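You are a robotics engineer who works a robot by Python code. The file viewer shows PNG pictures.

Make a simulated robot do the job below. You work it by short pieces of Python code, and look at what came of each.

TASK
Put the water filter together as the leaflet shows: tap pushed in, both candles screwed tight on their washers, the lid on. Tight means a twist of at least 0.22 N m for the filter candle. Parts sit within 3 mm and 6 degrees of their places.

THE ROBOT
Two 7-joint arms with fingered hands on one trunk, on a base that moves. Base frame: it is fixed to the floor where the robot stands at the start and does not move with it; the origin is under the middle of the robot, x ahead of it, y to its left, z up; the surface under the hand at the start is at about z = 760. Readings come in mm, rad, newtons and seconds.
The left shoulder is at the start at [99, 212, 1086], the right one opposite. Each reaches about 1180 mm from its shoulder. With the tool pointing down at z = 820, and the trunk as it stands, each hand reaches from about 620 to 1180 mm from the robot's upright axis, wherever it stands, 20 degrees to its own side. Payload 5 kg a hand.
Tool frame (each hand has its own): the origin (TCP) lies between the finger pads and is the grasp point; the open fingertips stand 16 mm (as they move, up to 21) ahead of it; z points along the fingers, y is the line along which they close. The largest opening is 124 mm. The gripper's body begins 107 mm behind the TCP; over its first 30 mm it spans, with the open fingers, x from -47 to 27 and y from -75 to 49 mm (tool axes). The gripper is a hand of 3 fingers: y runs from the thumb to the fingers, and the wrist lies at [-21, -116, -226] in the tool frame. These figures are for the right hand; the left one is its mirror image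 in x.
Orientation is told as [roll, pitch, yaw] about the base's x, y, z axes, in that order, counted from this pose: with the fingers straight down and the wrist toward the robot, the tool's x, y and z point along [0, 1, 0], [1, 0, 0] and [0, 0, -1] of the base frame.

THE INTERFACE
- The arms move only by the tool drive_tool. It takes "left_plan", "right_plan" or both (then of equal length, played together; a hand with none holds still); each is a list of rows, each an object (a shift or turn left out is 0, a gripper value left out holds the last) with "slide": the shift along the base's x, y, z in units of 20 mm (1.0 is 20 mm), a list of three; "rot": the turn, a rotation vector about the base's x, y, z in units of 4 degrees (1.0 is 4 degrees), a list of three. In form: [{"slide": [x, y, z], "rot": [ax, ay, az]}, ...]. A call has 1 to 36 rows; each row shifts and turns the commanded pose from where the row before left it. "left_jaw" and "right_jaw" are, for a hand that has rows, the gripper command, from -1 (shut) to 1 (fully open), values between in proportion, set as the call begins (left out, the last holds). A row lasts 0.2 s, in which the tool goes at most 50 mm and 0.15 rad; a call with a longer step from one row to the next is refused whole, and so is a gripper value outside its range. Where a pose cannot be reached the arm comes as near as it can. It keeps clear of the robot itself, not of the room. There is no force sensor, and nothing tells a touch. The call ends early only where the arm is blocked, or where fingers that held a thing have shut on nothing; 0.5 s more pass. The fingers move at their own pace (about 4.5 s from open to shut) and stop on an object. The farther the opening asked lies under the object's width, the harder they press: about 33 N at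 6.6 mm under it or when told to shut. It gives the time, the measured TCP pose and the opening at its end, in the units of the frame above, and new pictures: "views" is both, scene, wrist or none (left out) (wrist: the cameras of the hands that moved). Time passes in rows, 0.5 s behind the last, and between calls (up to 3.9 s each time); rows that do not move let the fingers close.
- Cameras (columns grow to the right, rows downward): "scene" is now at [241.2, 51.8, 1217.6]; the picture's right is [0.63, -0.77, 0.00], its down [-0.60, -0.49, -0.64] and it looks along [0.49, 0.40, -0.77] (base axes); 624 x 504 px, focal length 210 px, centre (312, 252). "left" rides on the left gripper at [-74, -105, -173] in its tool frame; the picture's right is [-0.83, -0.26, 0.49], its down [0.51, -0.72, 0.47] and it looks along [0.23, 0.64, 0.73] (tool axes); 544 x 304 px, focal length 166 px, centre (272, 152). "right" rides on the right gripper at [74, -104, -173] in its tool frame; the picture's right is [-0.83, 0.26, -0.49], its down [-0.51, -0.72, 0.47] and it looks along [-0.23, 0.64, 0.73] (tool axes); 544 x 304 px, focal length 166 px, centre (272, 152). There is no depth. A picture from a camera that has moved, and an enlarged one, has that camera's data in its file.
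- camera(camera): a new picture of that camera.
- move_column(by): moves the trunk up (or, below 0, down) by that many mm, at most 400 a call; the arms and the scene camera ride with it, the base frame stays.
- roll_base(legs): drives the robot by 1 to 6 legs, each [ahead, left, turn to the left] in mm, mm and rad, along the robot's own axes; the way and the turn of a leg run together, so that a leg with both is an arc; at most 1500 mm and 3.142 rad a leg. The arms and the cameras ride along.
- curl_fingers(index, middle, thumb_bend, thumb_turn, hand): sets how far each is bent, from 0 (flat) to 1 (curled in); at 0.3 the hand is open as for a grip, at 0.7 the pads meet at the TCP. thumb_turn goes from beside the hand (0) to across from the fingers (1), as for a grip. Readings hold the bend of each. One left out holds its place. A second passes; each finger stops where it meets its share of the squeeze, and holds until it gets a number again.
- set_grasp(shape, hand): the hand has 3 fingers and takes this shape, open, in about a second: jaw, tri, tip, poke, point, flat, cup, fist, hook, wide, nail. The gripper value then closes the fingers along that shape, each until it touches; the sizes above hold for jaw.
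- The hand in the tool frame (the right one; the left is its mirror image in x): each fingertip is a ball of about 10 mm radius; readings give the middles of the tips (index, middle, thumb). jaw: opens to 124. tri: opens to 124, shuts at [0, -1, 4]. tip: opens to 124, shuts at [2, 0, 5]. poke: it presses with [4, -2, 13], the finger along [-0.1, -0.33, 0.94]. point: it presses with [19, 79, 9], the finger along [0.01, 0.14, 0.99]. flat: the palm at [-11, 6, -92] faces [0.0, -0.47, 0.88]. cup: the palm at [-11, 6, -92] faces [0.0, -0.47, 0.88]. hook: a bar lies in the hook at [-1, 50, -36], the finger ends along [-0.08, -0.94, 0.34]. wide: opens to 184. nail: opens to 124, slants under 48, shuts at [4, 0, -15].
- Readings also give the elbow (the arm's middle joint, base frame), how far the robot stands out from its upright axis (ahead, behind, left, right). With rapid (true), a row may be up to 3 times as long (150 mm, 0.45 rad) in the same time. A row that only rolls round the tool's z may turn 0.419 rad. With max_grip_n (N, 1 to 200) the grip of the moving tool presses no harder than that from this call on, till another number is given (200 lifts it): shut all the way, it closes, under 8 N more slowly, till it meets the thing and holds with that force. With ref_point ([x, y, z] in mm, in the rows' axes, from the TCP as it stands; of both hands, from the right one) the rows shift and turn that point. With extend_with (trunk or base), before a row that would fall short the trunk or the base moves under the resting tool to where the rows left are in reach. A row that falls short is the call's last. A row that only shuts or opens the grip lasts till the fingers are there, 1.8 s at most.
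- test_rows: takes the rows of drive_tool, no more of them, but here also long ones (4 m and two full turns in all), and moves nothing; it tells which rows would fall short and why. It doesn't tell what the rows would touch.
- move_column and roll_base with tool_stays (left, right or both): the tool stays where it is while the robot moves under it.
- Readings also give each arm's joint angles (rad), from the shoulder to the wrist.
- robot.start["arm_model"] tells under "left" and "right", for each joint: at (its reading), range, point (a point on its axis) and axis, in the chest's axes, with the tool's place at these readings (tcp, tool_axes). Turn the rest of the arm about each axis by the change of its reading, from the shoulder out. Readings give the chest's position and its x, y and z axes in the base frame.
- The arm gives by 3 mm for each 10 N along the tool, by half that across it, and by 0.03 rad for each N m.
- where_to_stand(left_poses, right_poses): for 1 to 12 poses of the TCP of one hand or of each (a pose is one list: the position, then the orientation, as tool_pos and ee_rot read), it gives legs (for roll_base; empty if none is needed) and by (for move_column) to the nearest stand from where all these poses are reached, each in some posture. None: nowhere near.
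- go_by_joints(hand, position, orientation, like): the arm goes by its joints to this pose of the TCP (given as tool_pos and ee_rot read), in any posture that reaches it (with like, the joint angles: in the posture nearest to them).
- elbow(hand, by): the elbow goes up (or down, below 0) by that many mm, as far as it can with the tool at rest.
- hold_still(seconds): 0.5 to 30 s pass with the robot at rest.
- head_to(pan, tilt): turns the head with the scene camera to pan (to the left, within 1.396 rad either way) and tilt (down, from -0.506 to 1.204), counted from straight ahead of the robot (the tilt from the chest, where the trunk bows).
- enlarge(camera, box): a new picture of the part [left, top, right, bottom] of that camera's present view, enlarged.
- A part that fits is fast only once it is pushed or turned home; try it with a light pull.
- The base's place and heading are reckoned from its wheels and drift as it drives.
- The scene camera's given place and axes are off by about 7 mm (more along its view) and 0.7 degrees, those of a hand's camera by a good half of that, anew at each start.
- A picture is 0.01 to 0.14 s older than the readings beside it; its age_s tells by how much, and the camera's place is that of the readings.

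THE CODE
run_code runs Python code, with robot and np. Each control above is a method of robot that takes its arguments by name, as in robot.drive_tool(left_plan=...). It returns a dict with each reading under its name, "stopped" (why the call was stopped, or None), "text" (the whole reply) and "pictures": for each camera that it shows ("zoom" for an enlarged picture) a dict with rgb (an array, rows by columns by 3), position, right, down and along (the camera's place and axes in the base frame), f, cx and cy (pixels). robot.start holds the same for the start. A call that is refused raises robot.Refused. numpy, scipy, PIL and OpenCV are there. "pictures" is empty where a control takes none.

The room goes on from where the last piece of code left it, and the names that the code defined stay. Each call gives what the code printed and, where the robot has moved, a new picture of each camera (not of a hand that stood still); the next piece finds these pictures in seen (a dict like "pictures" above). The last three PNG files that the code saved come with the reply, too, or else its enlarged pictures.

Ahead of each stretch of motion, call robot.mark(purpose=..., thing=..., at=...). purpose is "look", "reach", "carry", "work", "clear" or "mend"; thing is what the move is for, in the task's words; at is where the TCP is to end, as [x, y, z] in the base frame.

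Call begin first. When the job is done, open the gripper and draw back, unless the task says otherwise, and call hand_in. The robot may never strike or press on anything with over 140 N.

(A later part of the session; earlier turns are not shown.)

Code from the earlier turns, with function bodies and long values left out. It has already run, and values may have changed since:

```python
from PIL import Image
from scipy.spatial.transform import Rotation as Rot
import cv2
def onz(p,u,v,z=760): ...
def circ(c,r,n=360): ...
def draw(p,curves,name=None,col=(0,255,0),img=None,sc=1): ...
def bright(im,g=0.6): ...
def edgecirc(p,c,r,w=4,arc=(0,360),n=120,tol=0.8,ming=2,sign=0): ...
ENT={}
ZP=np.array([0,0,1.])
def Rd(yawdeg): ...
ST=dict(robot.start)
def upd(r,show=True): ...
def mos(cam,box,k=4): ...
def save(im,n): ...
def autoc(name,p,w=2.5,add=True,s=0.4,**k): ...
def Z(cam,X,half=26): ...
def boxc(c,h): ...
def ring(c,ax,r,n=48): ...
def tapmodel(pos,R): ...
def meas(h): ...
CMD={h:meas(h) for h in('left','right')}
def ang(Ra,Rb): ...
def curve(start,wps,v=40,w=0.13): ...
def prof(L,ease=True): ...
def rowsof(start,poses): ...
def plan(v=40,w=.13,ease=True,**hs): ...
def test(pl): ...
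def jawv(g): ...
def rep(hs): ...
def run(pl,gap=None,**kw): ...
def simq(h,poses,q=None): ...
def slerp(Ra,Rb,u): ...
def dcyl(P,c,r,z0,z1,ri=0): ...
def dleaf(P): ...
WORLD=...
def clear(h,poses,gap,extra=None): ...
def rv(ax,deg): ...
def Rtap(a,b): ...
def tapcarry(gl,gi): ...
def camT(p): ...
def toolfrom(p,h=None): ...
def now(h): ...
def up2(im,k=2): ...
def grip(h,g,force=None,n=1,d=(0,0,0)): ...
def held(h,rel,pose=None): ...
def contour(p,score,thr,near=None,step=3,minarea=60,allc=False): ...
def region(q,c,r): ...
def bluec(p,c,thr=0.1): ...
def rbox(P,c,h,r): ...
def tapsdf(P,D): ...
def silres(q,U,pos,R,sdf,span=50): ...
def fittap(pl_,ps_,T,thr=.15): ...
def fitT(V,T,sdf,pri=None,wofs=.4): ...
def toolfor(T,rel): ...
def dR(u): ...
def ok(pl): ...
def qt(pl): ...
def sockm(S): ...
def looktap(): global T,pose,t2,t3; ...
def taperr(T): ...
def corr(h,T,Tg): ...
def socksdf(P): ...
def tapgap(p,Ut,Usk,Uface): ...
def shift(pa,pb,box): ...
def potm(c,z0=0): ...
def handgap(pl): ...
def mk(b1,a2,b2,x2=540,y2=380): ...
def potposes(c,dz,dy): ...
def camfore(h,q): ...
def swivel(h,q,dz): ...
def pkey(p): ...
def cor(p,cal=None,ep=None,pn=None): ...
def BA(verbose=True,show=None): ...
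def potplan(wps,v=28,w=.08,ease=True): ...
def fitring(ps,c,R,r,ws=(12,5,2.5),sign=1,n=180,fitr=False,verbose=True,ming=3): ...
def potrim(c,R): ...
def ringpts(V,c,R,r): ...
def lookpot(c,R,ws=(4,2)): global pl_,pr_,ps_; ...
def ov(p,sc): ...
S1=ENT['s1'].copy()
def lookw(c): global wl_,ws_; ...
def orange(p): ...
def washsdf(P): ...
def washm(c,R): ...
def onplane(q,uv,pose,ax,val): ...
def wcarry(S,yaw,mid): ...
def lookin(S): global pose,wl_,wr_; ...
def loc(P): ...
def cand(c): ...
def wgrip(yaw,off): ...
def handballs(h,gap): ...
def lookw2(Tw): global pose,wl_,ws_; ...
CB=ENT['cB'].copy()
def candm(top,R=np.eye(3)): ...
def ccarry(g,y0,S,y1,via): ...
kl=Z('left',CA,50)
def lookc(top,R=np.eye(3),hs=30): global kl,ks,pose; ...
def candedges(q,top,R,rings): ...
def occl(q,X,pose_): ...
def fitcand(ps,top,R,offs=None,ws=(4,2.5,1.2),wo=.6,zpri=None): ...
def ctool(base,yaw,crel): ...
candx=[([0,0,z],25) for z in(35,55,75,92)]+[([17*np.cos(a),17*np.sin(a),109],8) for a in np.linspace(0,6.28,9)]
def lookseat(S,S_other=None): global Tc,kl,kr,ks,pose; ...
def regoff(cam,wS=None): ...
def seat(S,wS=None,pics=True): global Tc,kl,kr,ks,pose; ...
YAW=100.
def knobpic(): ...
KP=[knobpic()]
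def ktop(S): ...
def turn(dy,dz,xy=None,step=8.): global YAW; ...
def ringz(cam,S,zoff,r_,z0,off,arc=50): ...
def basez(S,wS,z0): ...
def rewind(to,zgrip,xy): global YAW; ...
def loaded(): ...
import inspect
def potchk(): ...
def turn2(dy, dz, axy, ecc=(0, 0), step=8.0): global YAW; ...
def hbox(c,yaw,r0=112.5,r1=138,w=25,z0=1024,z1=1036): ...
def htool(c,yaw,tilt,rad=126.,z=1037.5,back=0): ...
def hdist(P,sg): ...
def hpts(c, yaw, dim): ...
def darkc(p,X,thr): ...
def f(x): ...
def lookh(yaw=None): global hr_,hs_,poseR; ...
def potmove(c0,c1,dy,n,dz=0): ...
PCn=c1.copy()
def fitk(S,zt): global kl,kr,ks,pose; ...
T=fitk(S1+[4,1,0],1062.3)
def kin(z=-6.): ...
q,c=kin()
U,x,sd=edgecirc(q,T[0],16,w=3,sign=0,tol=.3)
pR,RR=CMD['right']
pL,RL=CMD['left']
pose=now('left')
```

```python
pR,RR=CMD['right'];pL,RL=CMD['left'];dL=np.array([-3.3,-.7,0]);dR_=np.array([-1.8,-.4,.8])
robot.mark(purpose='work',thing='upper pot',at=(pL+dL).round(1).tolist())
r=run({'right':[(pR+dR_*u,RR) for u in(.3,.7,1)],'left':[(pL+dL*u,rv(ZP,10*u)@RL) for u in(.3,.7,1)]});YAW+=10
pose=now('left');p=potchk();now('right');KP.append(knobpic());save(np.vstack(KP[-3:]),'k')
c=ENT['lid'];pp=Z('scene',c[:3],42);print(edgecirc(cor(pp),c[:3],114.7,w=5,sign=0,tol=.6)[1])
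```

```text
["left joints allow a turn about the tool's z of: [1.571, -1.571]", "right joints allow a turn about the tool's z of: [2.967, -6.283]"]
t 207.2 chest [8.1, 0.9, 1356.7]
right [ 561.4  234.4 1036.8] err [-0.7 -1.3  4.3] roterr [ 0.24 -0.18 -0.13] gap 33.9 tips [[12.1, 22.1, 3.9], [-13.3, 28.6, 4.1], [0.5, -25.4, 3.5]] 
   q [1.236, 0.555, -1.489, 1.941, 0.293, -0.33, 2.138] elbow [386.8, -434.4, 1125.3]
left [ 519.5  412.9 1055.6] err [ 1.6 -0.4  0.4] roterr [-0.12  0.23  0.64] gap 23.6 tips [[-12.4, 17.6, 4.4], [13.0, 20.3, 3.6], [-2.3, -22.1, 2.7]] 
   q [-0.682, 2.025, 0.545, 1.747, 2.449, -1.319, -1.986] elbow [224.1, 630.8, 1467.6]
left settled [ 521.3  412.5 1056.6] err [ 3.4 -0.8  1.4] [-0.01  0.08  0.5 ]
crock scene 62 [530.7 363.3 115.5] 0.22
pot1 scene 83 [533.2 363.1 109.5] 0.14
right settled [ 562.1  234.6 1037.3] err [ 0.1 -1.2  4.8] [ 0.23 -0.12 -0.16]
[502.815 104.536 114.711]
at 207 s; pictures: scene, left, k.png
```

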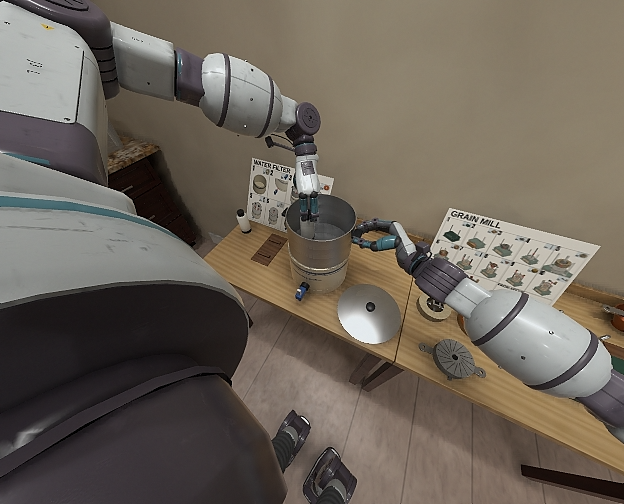

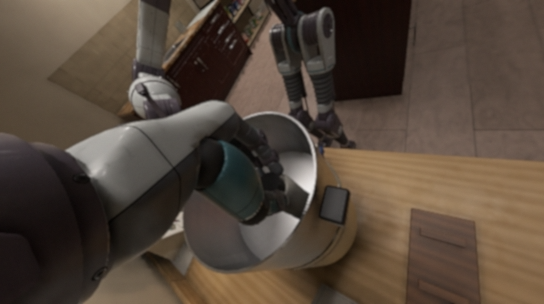

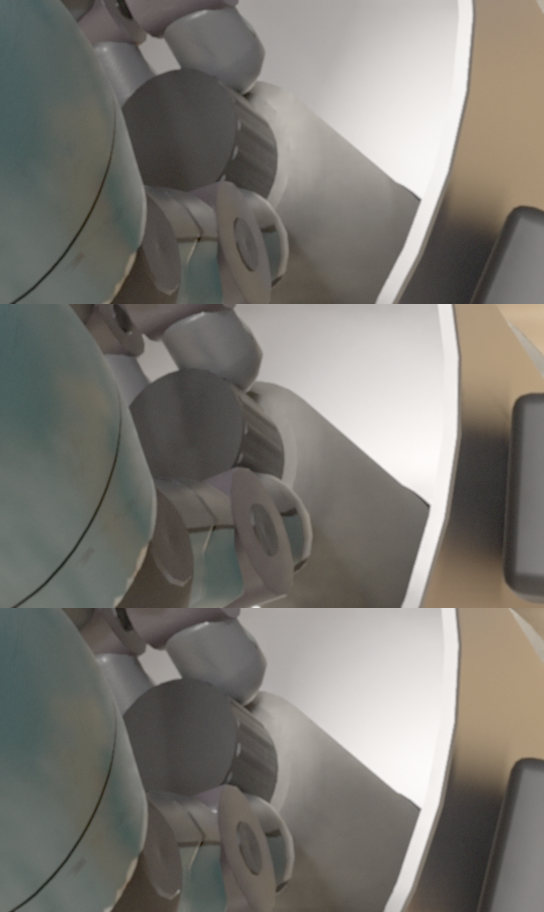

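```python
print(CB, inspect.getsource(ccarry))
pL,RL=CMD['left']
for yb in (25,45,65):
    wps=[(pL+[1,0,8],RL),(pL+[0,8,55],Rd(-120)),([503,520,1135],Rd(-70)),([492,720,1050],Rd(yb-35)),(CB+[0,-6,75],Rd(yb-3)),(CB+[0,0,37],Rd(yb))]
    pl=plan(v=42,w=.145,left=wps);print(yb,len(pl['left']),qt(pl));clear('left',pl['left'][2:],42)
    sq=simq('left',pl['left']+[(CB-[0,0,6],Rd(yb))]);print(sq[-1][0],sq[-1][3],min(s[2] for s in sq),[camfore('left',s[0])[:2] for s in sq[::3]])
```

```text
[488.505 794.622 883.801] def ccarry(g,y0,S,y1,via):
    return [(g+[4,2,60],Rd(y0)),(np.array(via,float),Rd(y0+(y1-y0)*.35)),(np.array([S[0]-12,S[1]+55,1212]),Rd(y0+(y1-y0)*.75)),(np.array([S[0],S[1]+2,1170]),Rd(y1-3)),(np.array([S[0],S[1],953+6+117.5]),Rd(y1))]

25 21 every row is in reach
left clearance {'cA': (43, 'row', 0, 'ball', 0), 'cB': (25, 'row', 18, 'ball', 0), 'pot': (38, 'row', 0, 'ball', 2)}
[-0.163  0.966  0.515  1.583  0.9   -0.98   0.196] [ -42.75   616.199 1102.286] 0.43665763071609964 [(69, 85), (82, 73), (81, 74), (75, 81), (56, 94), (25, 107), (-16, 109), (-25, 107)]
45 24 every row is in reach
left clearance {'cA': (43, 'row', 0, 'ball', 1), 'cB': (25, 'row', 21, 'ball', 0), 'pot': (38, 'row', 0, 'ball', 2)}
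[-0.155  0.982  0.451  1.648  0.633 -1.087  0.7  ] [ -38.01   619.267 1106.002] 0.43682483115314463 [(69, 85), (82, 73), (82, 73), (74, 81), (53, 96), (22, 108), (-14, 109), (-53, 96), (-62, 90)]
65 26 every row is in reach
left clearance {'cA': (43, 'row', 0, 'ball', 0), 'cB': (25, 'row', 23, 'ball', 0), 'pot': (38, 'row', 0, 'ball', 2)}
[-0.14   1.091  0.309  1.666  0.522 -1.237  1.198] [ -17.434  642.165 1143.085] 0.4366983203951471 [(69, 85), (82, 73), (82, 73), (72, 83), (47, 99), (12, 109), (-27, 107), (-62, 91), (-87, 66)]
at 207 s; pictures: scene
```

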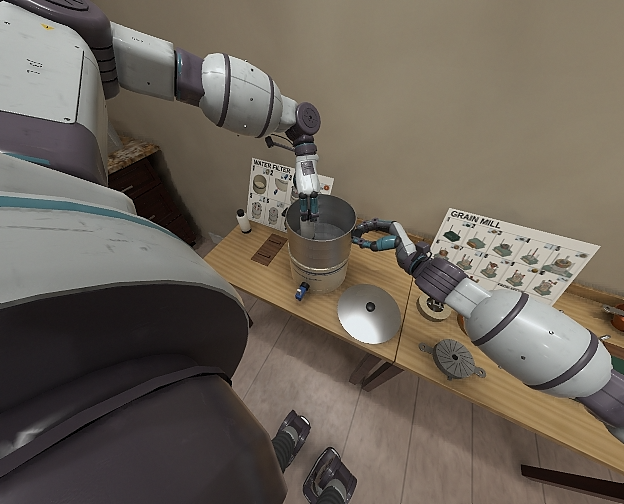

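```python
yb=45;pL,RL=CMD['left']
robot.mark(purpose='clear',thing='filter candle',at=(pL+[2,0,8]).round(1).tolist())
r=run({'left':[(pL+[1,0,1],RL),(pL+[2,0,3],RL)]},gap={'left':42})
robot.mark(purpose='reach',thing='filter candle',at=(CB-[0,0,6]).round(1).tolist())
pL,RL=CMD['left']
if ST['left_finger_gap']>33:
    wps=[(pL+[0,0,20],RL),(pL+[0,12,55],Rd(-120)),([503,520,1135],Rd(-70)),([492,720,1050],Rd(yb-35)),(CB+[0,-6,75],Rd(yb-3)),(CB+[0,0,34],Rd(yb))]
    pl=plan(v=42,w=.145,left=wps);tq=qt(pl);print(tq);clear('left',pl['left'],42)
    if 'every' in tq:
        r=run(pl);lookc(CB,hs=22);now('right')
```

```text
["left joints allow a turn about the tool's z of: [1.571, -1.571]"]
t 208.1 chest [7.7, -0.3, 1356.4]
left [ 519.2  412.1 1058.6] err [-0.7 -1.2  0.4] roterr [-0.23  0.17  0.41] gap 35.5 tips [[-12.8, 23.7, 3.6], [14.0, 24.4, 4.2], [-2.0, -26.9, 3.6]] 
   q [-0.682, 2.03, 0.546, 1.745, 2.452, -1.325, -1.99] elbow [226.1, 632.2, 1466.4]
every row is in reach
left clearance {'cA': (6, 'row', 0, 'ball', 0), 'cB': (22, 'row', 23, 'ball', 0), 'pot': (23, 'row', 0, 'ball', 2)}
["left joints allow a turn about the tool's z of: [3.316, -2.443]"]
t 213.5 chest [7.4, -0.2, 1356.9]
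left [489.  793.2 919.7] err [ 0.5 -1.4  1.9] roterr [ 0.28 -0.2   0.15] gap 39.1 tips [[-13.2, 32.0, 4.9], [13.4, 30.2, 4.2], [-0.5, -31.7, 4.3]] 
   q [-0.188, 1.018, 0.511, 1.695, 0.668, -1.14, 0.712] elbow [-39.5, 629.5, 1125.3]
left settled [488.  792.9 917.8] err [-0.5 -1.7 -0. ] [ 0.14 -0.09  0.32]
tips z [29.1 29.9 29.6] radial [33.5 31.3 33.3]
right settled [ 563.1  235.  1037.2] err [ 1.  -0.8  4.7] [ 0.31 -0.38 -0.05]
at 214 s; pictures: scene, left, a.png, b.png
```

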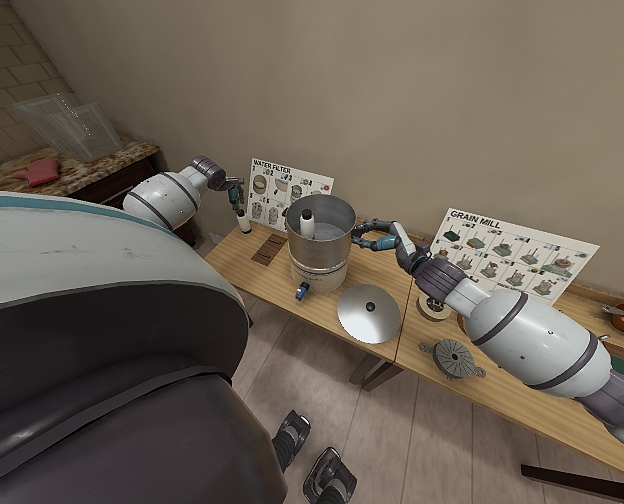

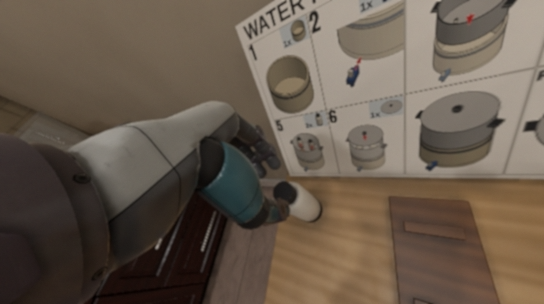

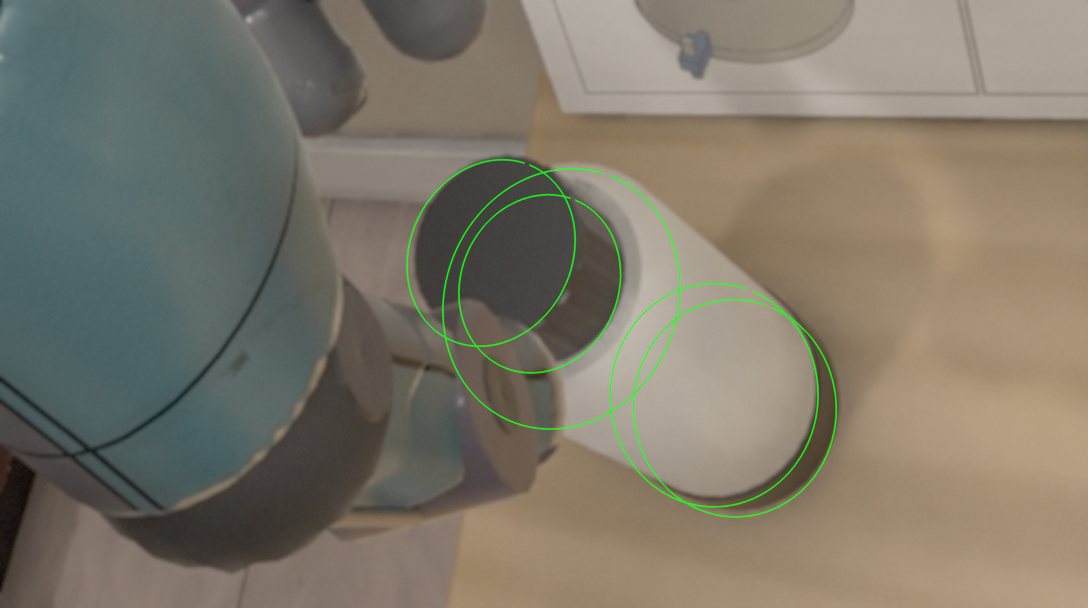

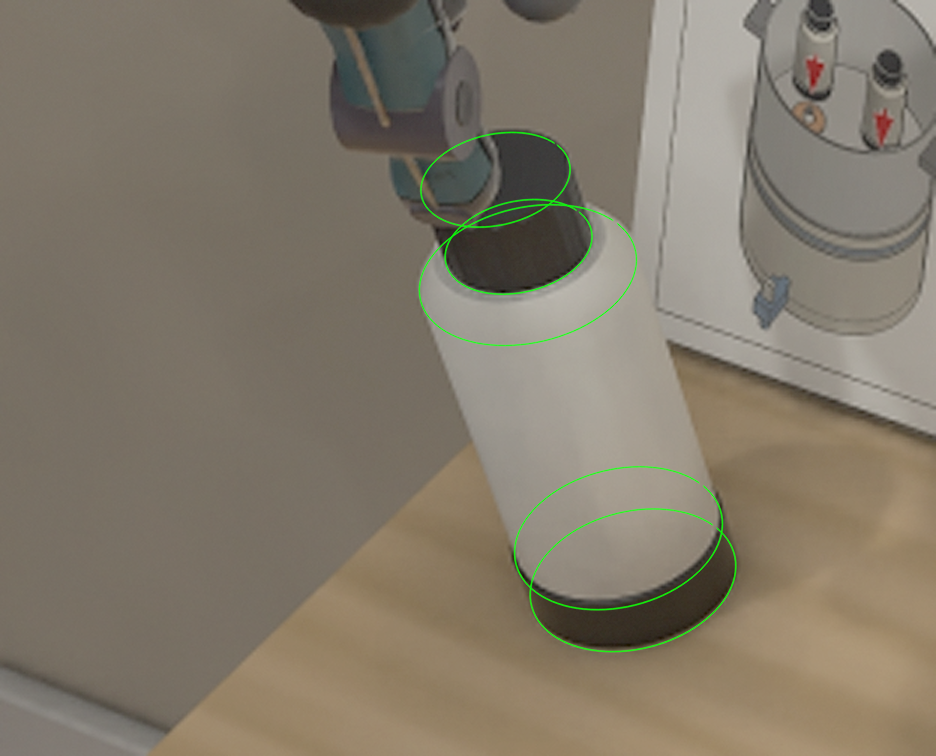

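```python
U,x,sd=edgecirc(cor(kl),CB,16,w=3,sign=0,tol=.3);kt=np.r_[x[:2],CB[2]];o=pose[1].T@(kt-pose[0]);print(len(U),x,o)
pL,RL=CMD['left'];d=RL@np.array([o[0]-0,o[1]+.5,0]);g=np.r_[(pL+d)[:2],CB[2]-7.8];print(g)
robot.mark(purpose='reach',thing='filter candle',at=g.round(1).tolist())
pl=plan(v=16,left=[(g+[0,0,20],RL),(g,RL)]);print(qt(pl));r=run(pl);lookc(CB,hs=22)
U,x,sd=edgecirc(cor(kl),CB,16,w=3,sign=0,tol=.3);kt=np.r_[x[:2],CB[2]];o=pose[1].T@(kt-pose[0]);print(len(U),x,o)
```

```text
73 [489.746 793.819  15.827] [-0.627  1.762 33.961]
[490.548 795.778 876.001]
every row is in reach
["left joints allow a turn about the tool's z of: [3.316, -2.443]"]
t 214.9 chest [7.5, -0.2, 1356.9]
left [491.  794.  877.2] err [ 0.5 -1.8  1.2] roterr [ 0.36 -0.12  0.15] gap 39.1 tips [[-13.2, 32.0, 4.9], [13.4, 30.2, 4.2], [-0.5, -31.7, 4.3]] 
   q [-0.155, 0.99, 0.44, 1.644, 0.628, -1.079, 0.714] elbow [-34.7, 619.0, 1108.7]
left settled [491.2 794.3 877.7] err [ 0.7 -1.5  1.7] [ 0.19 -0.14  0.07]
tips z [-10.9 -10.2 -10.6] radial [37.  33.8 30.1]
58 [490.868 795.376  15.946] [ 1.037  0.572 -6.128]
at 215 s; pictures: scene, left, a.png, b.png
```

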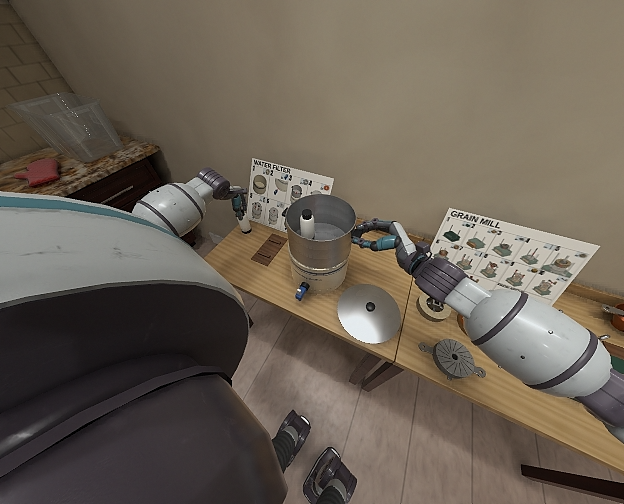

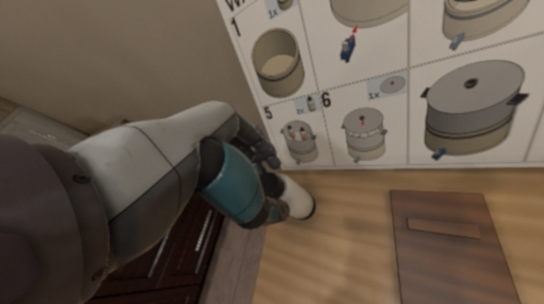

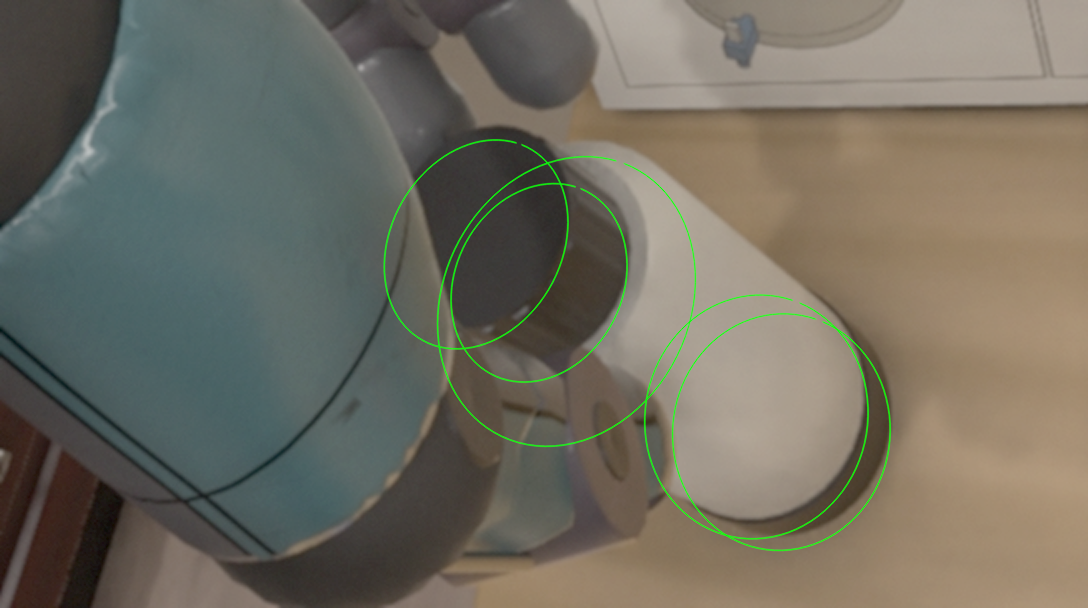

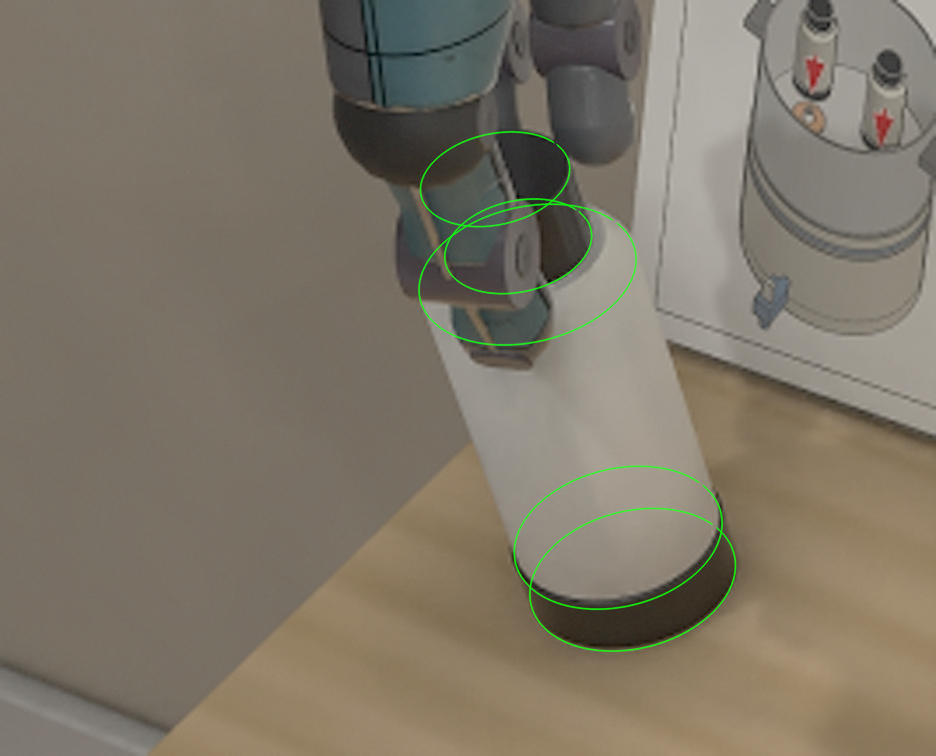

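```python
r=grip('left',20.5,25,n=4)
KP.append(knobpic());save(np.vstack(KP[-2:]),'k')
if 21<ST['left_finger_gap']<30:
    robot.mark(purpose='carry',thing='filter candle',at=[545,315,1061])
    pL,RL=CMD['left'];r=run(plan(v=16,left=[(pL+[0,0,40],RL)]))
    lookc(CB+[1,0,40],hs=22);Tc=fitcand([kl,ks],CB+[1,0,40],np.eye(3));print(pose[1].T@(Tc[0]-pose[0]))
```

```text
["left joints allow a turn about the tool's z of: [3.316, -2.443]"]
t 216.5 chest [7.4, -0.2, 1356.9]
left [491.  794.  877.5] err [ 0.5 -1.8  1.5] roterr [ 0.45 -0.28  0.21] gap 26.5 tips [[-12.2, 20.5, 4.3], [13.5, 25.3, 4.4], [-0.8, -21.0, 3.6]] 
   q [-0.157, 0.99, 0.44, 1.646, 0.625, -1.077, 0.716] elbow [-34.7, 619.0, 1108.7]
["left joints allow a turn about the tool's z of: [3.316, -1.396]"]
t 217.8 chest [7.7, -0.2, 1356.7]
left [491.4 792.9 916.4] err [ 0.9 -2.9  0.4] roterr [ 0.2  -0.2   0.21] gap 24.9 tips [[-12.5, 19.8, 3.5], [12.4, 24.0, 5.0], [-0.7, -20.5, 3.2]] 
   q [-0.183, 1.021, 0.501, 1.686, 0.668, -1.133, 0.714] elbow [-35.6, 629.4, 1125.1]
left settled [490.4 793.5 916.5] err [-0.1 -2.3  0.5] [ 0.18 -0.15  0.17]
tips z [-10.8 -12.2 -10.6] radial [24.1 26.2 20.8]
top [489.9 795.5 924.4] base [487.9 791.4 802. ] axis deg [0.93 1.93] [80, 79] med 0.13 offs [ 1.1  0.3 -0.4 -1.1 -0.3  0.4] sd [1.3 1.5 1.5 0.2 0.2]
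[ 1.809  1.118 -7.949]
at 218 s; pictures: scene, left, a.png, b.png, c.png
```

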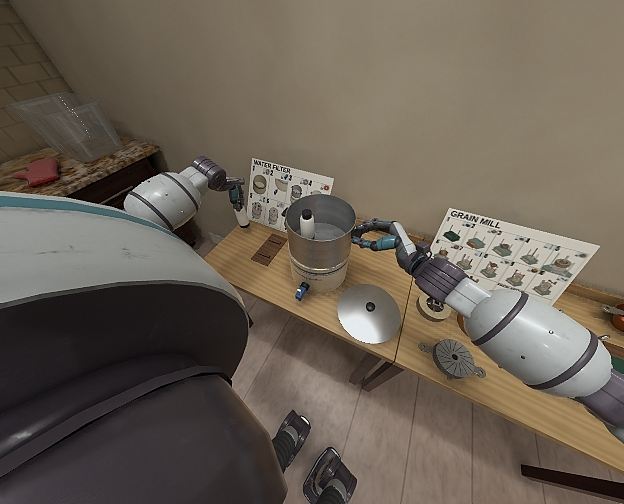

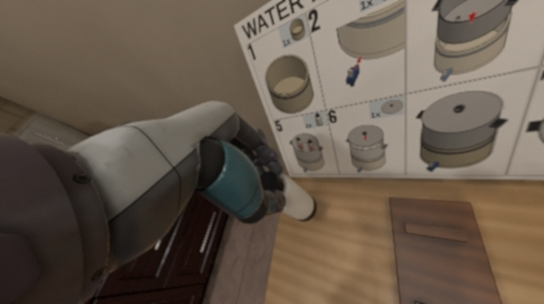

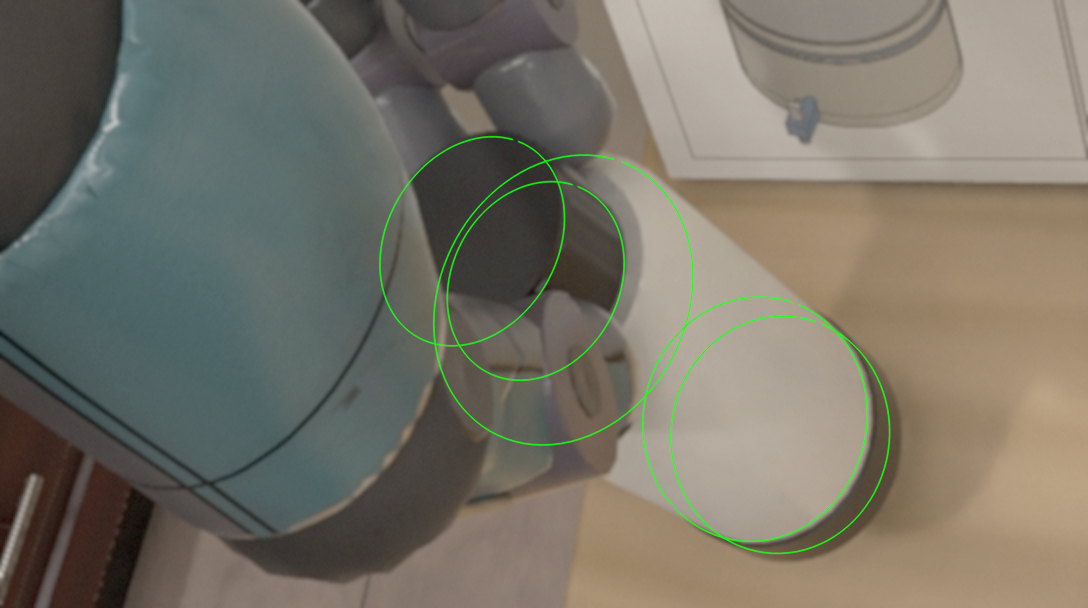

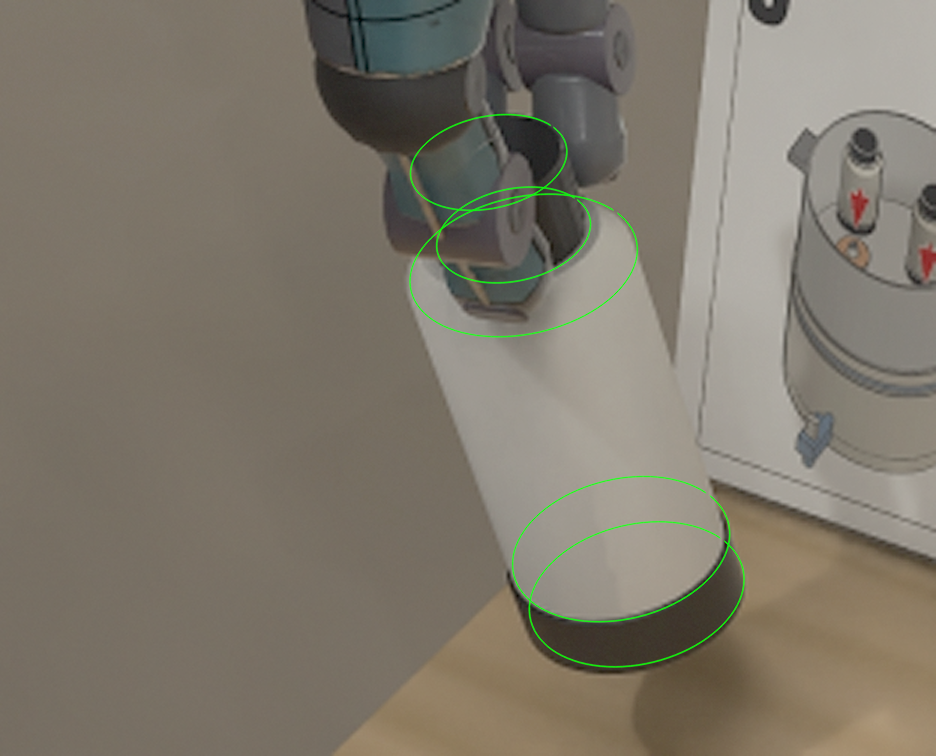

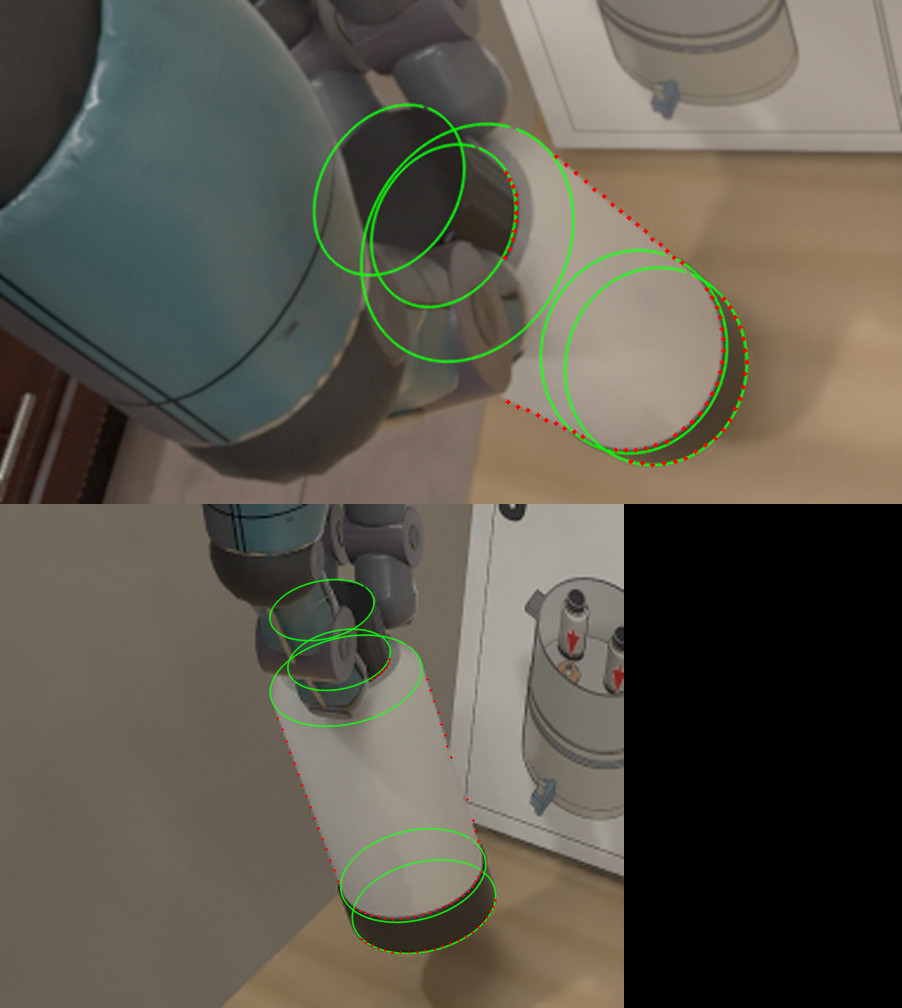

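```python
crel=(np.array([1.3,1.6,-7.4]),pose[1].T@Tc[1]);WORLD.pop('cB',None)
S2n=np.array([544.8,314.6,953.]);pL,RL=CMD['left']
def vis(cam,X,c=PCn):
    t=(1068.5-X[2])/(cam[2]-X[2]);return round(float(np.linalg.norm((X+(cam-X)*t-c)[:2])),1)
PCn=np.array([533.2,363.2,0])
for y1 in (95,105,115):
    gS,RS=ctool(S2n+[0,0,5],y1,crel)
    wps=[(pL+[2,-25,110],Rd(48)),([505,620,1175],Rd(62)),([530,410,1216],Rd(y1-18)),(gS+[0,3,128],RS),(gS+[0,0,70],RS)]
    pl=plan(v=42,w=.13,left=wps);full=pl['left']+[(gS,RS)];print(y1,len(pl['left']),qt({'left':full}));clear('left',full,24,candx)
    sq=simq('left',full);print(sq[-1][0],sq[-1][3],min(s[2] for s in sq),[camfore('left',s[0])[:2] for s in sq[::3]])
    print('vis',[vis(gS+[0,0,h]+RS@np.array([-74,-105,-173.]),S2n) for h in(0,40,70,100)],handgap({'left':full,'right':[CMD['right']]*len(full)}))
```

```text
95 19 every row is in reach
left clearance {'crock': (26, 'row', 19, 'ball', 33), 'cA': (35, 'row', 12, 'ball', 33), 'pot': (19, 'row', 19, 'ball', 3), 'table': (58, 'row', 0, 'ball', 26)}
[-0.713  2.461  0.638  2.116  1.574 -1.579  2.858] [ 356.168  495.775 1555.11 ] 0.09766974567432962 [(-61, 91), (-64, 89), (-76, 79), (-85, 70), (-90, 63), (-65, 88), (-52, 97)]
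vis [103.2, 96.7, 92.7, 89.4] 42.50939717489115
105 19 every row is in reach
left clearance {'crock': (26, 'row', 19, 'ball', 33), 'cA': (35, 'row', 12, 'ball', 33), 'pot': (19, 'row', 19, 'ball', 3), 'table': (58, 'row', 0, 'ball', 26)}
[-0.711  2.497  0.619  2.058  1.698 -1.574  2.954] [ 363.778  482.256 1561.03 ] 0.04789470291359166 [(-61, 91), (-64, 89), (-76, 80), (-85, 70), (-86, 69), (-56, 95), (-44, 101)]
vis [101.0, 94.6, 90.7, 87.5] 40.59711826809781
115 19 left hand would fall short: row 20 (row 20: joint 2, 7 at its end (1 is at the shoulder); short by 12.0 mm and 0.017 rad; another posture of the arm reaches the last pose; with extend_with the robot looks for a place from which the rows are in reach)
left clearance {'crock': (26, 'row', 19, 'ball', 33), 'cA': (35, 'row', 12, 'ball', 33), 'pot': (19, 'row', 19, 'ball', 3), 'table': (58, 'row', 0, 'ball', 26)}
[-0.686  2.555  0.558  2.     1.842 -1.53   3.002] [ 370.363  460.308 1577.001] 0.0 [(-61, 91), (-64, 89), (-75, 80), (-84, 70), (-79, 76), (-47, 99), (-36, 104)]
vis [98.1, 91.8, 88.1, 84.9] 34.98595192106259
at 218 s; pictures: scene
```

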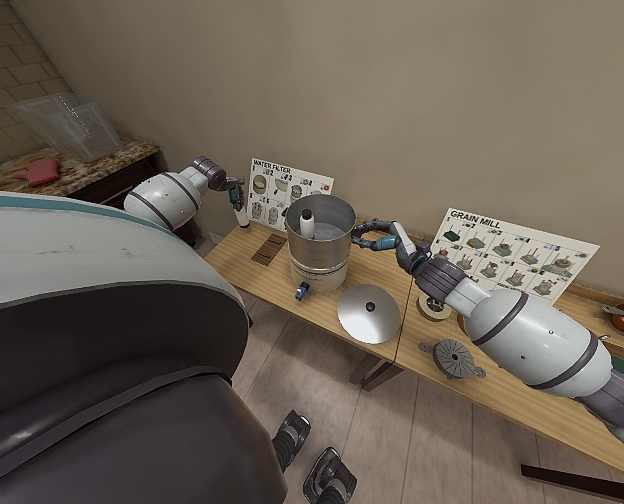

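```python
y1=100;gS,RS=ctool(S2n+[0,0,5],y1,crel)
wps=[(pL+[2,-25,110],Rd(48)),([505,620,1175],Rd(62)),([530,410,1216],Rd(y1-18)),(gS+[0,3,128],RS),(gS+[0,0,62],RS)]
pl=plan(v=42,w=.13,left=wps)
sw=[(gS-[0,0,13],Rd(y)) for y in np.linspace(100,-216,15)]
print(qt({'left':pl['left']+sw}))
sq=simq('left',pl['left']+[(gS-[0,0,13],Rd(y)) for y in np.arange(100,-221,-10)])
for y,s in zip(np.arange(100,-221,-30),sq[len(pl['left'])::3]): print(y,s[0],s[3].round(),camfore('left',s[0])[:2])
```

```text
every row is in reach
100 [-0.726  2.456  0.627  2.096  1.608 -1.54   2.919] [ 358.  498. 1550.] (-44, 100)
70 [-0.707  2.338  0.631  2.246  1.253 -1.492  2.575] [ 325.  541. 1534.] (-74, 81)
40 [-0.636  2.19   0.553  2.345  0.946 -1.304  2.151] [ 271.  590. 1519.] (-102, 41)
10 [-0.507  2.039  0.415  2.356  0.802 -0.971  1.636] [ 205.  632. 1499.] (-108, 22)
-20 [-0.349  2.01   0.224  2.275  0.992 -0.543  0.977] [ 172.  641. 1509.] (-76, 79)
-50 [-0.373  2.018  0.231  2.132  1.925 -0.402 -0.347] [ 178.  639. 1509.] (-24, 107)
-80 [-0.687  1.938  0.63   1.972  2.273 -0.79  -1.102] [ 197.  650. 1446.] (33, 105)
-110 [-0.821  2.053  0.75   1.835  2.426 -1.098 -1.609] [ 252.  624. 1450.] (62, 91)
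-140 [-0.88   2.185  0.79   1.751  2.418 -1.362 -2.005] [ 304.  588. 1461.] (66, 88)
-170 [-0.895  2.298  0.796  1.742  2.303 -1.549 -2.363] [ 342.  552. 1475.] (50, 98)
-200 [-0.883  2.373  0.789  1.81   2.107 -1.652 -2.704] [ 363.  526. 1489.] (24, 107)
at 218 s; pictures: scene
```

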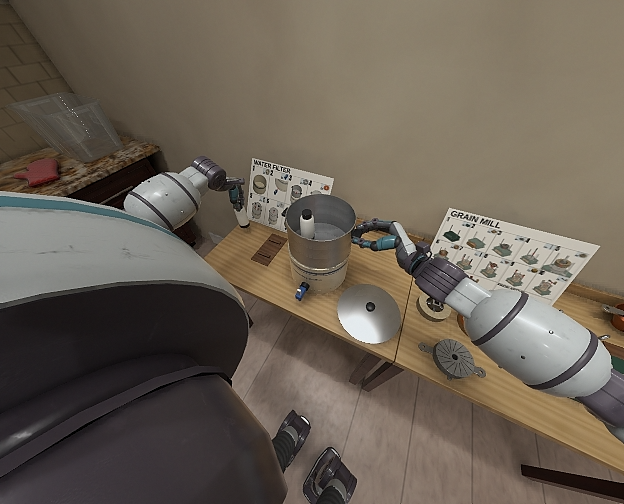

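```python
robot.mark(purpose='carry',thing='filter candle',at=(gS-[0,0,13]).round(1).tolist())
wps=[(pL+[2,-25,110],Rd(48)),([505,620,1175],Rd(62)),([530,410,1216],Rd(y1-18)),(gS+[0,6,128],RS),(gS+[0,0,86],RS)]
pl=plan(v=42,w=.13,left=wps);tq=qt(pl);print(tq);clear('left',pl['left'],24,candx)
if 'every' in tq:
    r=run(pl);pose=now('left');T=held('left',crel,pose);now('right')
    kl=Z('left',S2n+[0,0,110],80);ks=Z('scene',S2n+[0,0,150],36);kr=Z('right',S2n+[0,0,160],75)
    Tc=fitcand([kr,ks,kl],T[0],Rot.align_vectors([T[1][:,2]],[ZP])[0].as_matrix());print(pose[1].T@(Tc[0]-pose[0]))
    im=np.array(Image.open('c.png'));save(cv2.resize(im,None,fx=.6,fy=.6,interpolation=cv2.INTER_AREA),'c')
    pw=Z('left',S2n,40);save(bright(draw(cor(pw),[circ(S2n,6),circ(S2n-[0,0,14],21)],sc=2)),'a')
```

```text
every row is in reach
left clearance {'cA': (36, 'row', 12, 'ball', 33), 'pot': (25, 'row', 11, 'ball', 26), 'table': (58, 'row', 0, 'ball', 26)}
["left joints allow a turn about the tool's z of: [5.76, -0.349]"]
t 222.1 chest [8.1, -0.2, 1355.6]
left [ 544.1  311.1 1159.2] err [-2.1 -2.4  0.2] roterr [ 0.19 -0.23 -0.07] gap 24.7 tips [[-12.5, 19.8, 3.5], [12.8, 24.2, 4.8], [0.7, -20.3, 2.8]] 
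   q [-0.606, 2.416, 0.726, 2.103, 1.707, -1.73, 2.836] elbow [327.3, 509.0, 1581.9]
left settled [ 545.6  309.3 1160.3] err [-0.6 -4.2  1.2] [ 0.11 -0.25 -0.23]
right settled [ 563.8  234.6 1038.3] err [ 1.8 -1.1  5.7] [ 0.21 -0.11 -0.09]
top [ 541.6  313.2 1167.2] base [ 541.9  313.9 1044.7] axis deg [-0.13 -0.32] [66, 95, 73] med 0.21 offs [ 0.2  3.  -0.5 -2.3 -0.4  0.1  2.1 -2.5  0.3] sd [1.  1.  1.  0.1 0.1]
[ 3.326  4.796 -6.77 ]
at 222 s; pictures: scene, left, c.png, a.png
```

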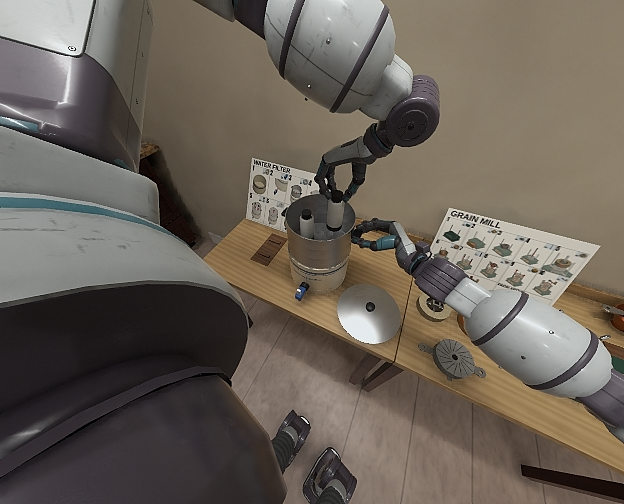

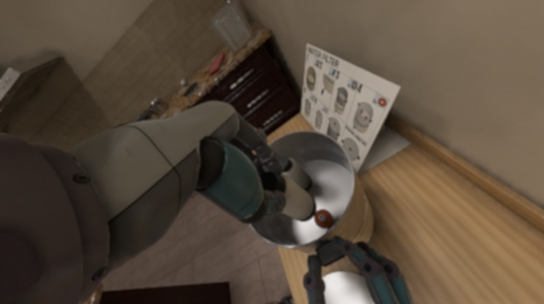

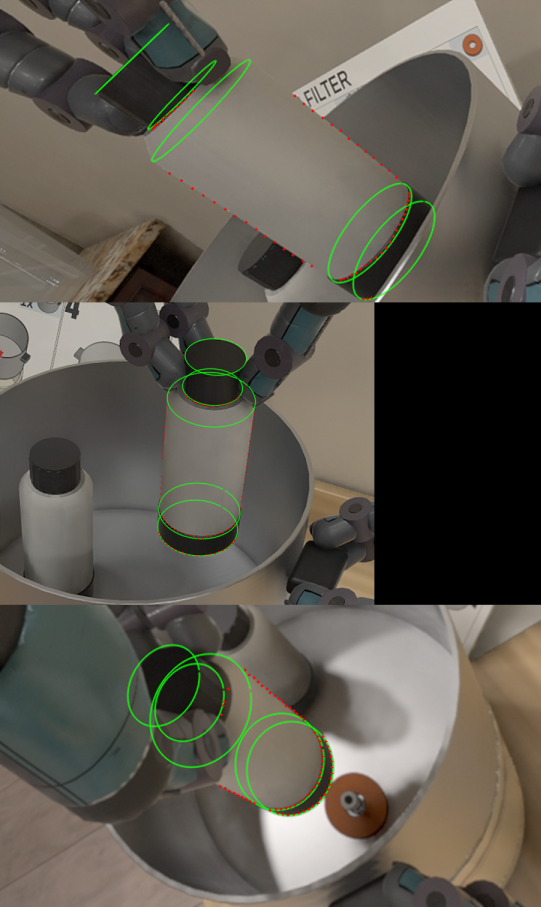

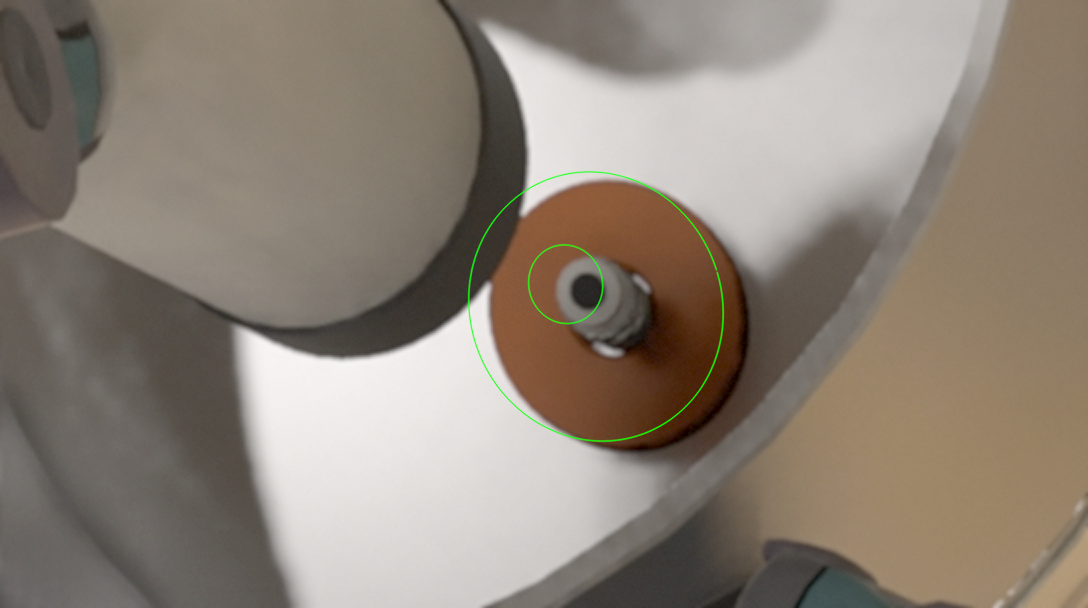

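```python
sL=onz(cor(pw),587/2,290/2,953);print('stud in left cam',sL)
offs=[regoff(c)[0] for c in('right','scene','left')]
Tc=fitcand([kr,ks,kl],Tc[0]-[2,0,0],Tc[1],offs=[o[1] for o in offs],wo=1.0)
print('stud in pot frame',sL-offs[2][1])
TL=fitcand([kl],Tc[0]+offs[2][1],Tc[1],wo=50,zpri=Tc[0][2]);print('left only: base-stud',TL[0]-TL[1][:,2]*122.5-sL)
# candle A in pot frame
ka=[Z('right',S1+[0,0,90],40),Z('scene',S1+[0,0,60],30),Z('left',S1+[0,0,30],60)]
TA=fitcand(ka,S1+[0,0,109.5],np.eye(3),offs=[o[1] for o in offs],wo=1.0)
```

```text
stud in left cam [547.912 312.904 953.   ]
right [(24, array([2.9, 4. , 0. ]), np.float64(109.8))]
scene [(77, array([2.5, 0.5, 0. ]), np.float64(109.5))]
left [(31, array([ 5. , -2.2,  0. ]), np.float64(108.7))]
top [ 538.3  312.7 1167. ] base [ 538.5  313.4 1044.5] axis deg [-0.1  -0.31] [66, 96, 75] med 0.2 offs [ 0.7  0.  -0.3 -1.1 -0.2 -0.   0.4  0.1  0.4] sd [0.6 0.7 0.7 0.1 0.1]
stud in pot frame [542.874 315.063 953.   ]
top [ 546.4  308.  1167.5] base [ 543.5  311.7 1045.1] axis deg [ 1.36 -1.73] [80] med 0.17 offs [-0. -0.  0.] sd [0.4 0.5 0.8 0.2 0.1]
left only: base-stud [-4.424 -1.174 92.116]
top [ 518.6  411.2 1063. ] base [518.6 410.8 940.5] axis deg [-0.03  0.21] [23, 55, 60] med 0.13 offs [ 0.6  0.  -0.1 -0.6  0.  -0.4 -0.  -0.1  0.5] sd [0.6 0.9 0.8 0.1 0.2]
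at 222 s; pictures: c.png
```

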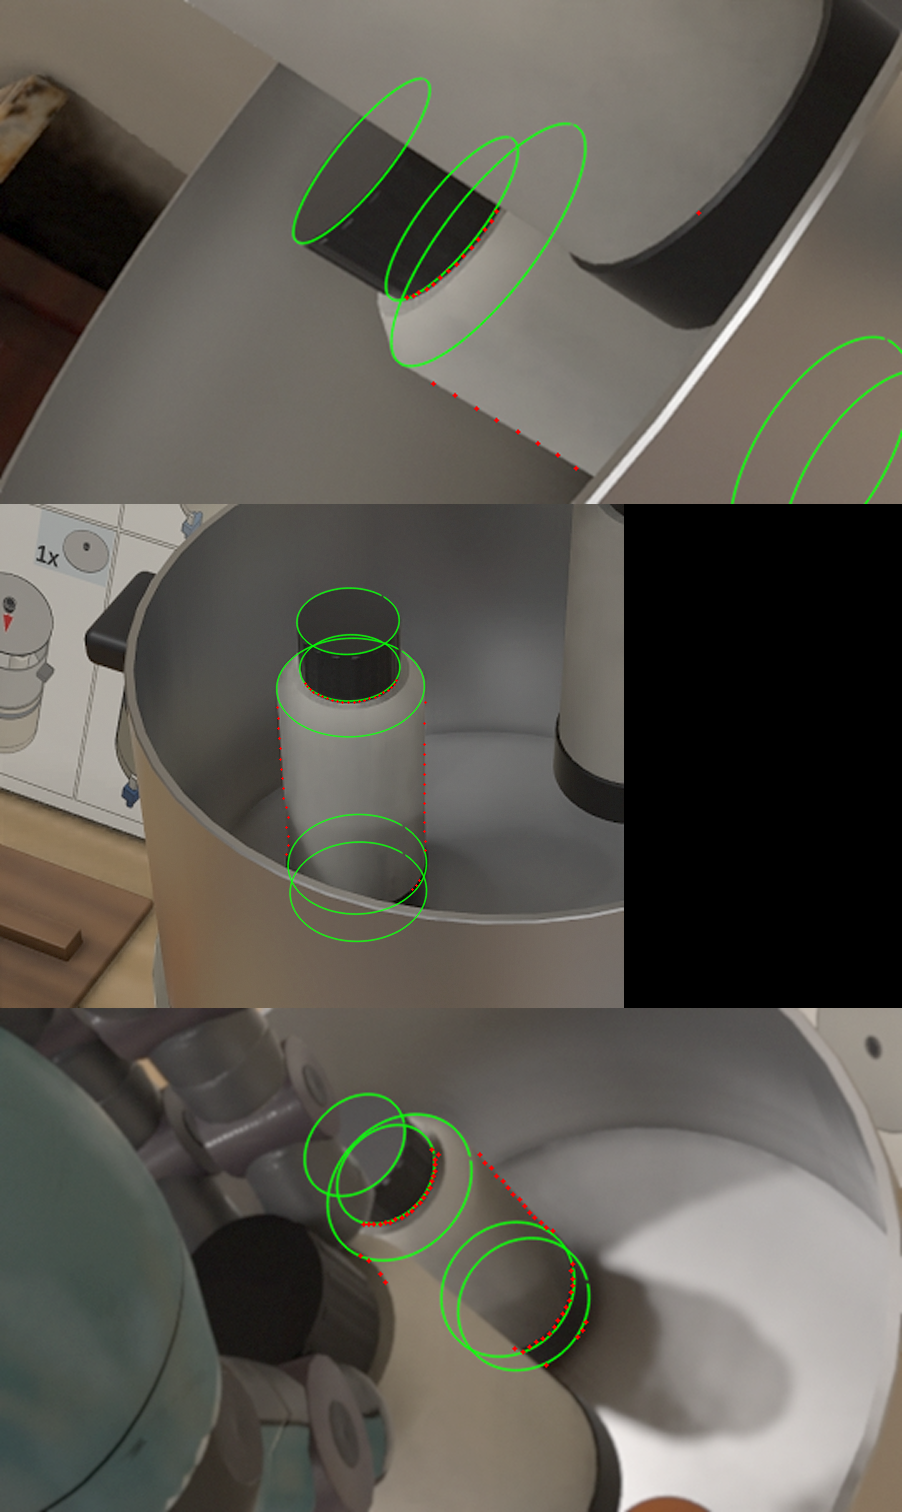

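```python
S2p=np.array([542.7,314.9,953.]);pL,RL=CMD['left']
pl=plan(v=26,left=[(pL+[4.0,1.4,-55],RL),(pL+[4.2,1.5,-87],RL)]);print(qt(pl));r=run(pl)
crel=(np.array([1.5,1.8,-7.2]),pose[1].T@Tc[1])
def seat2(dz=None):
    global pose,kl,ks,kr,Tc,offs
    pose=now('left');T=held('left',crel,pose);c=np.r_[S2p[:2],T[0][2]]
    kr=Z('right',c-[0,0,20],44);ks=Z('scene',c-[0,0,50],28);kl=Z('left',c-[0,0,45],56)
    ps=[];offs=[]
    for p in(kr,ks,kl):
        if p['cam']=='left' and p['rgb'].mean()<35: continue
        try: o=regoff(p['cam'])[0]
        except Exception as e: print(e);continue
        if o[0]>15: ps.append(p);offs.append(o[1])
    Tc=fitcand(ps,c,np.eye(3),offs=offs,wo=1.0);print('base-stud',(Tc[0]-Tc[1][:,2]*122.5-S2p).round(1),'top-stud',(Tc[0]-S2p).round(1))
    im=np.array(Image.open('c.png'));save(cv2.resize(im,None,fx=.7,fy=.7,interpolation=cv2.INTER_AREA),'c')
seat2()
```

```text
every row is in reach
["left joints allow a turn about the tool's z of: [2.269, -0.175]"]
t 223.7 chest [8.1, -0.3, 1355.7]
left [ 550.8  315.2 1071.9] err [ 0.4  0.2 -0.1] roterr [ 0.19 -0.23 -0.07] gap 25.2 tips [[-11.6, 18.8, 4.7], [11.7, 24.1, 5.0], [0.7, -20.3, 2.8]] 
   q [-0.745, 2.449, 0.679, 2.082, 1.607, -1.623, 2.908] elbow [360.9, 500.7, 1541.1]
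left settled [ 550.1  311.7 1071.4] err [-0.3 -3.4 -0.6] [ 0.03 -0.2  -0.15]
right [(31, array([2.9, 3.5, 0. ]), np.float64(109.8))]
scene [(79, array([2.4, 0.3, 0. ]), np.float64(109.5))]
left [(35, array([ 4.7, -3.6,  0. ]), np.float64(108.3))]
top [ 544.1  315.9 1078.7] base [544.9 317.1 956.3] axis deg [-0.39 -0.55] [16, 44, 35] med 0.09 offs [ 0.7 -0.3  0.1 -0.4 -0.2 -0.3 -0.2  0.5  0.1] sd [0.7 0.8 0.8 0.2 0.2]
base-stud [2.2 2.2 3.3] top-stud [  1.4   1.  125.7]
at 224 s; pictures: scene, left, c.png
```

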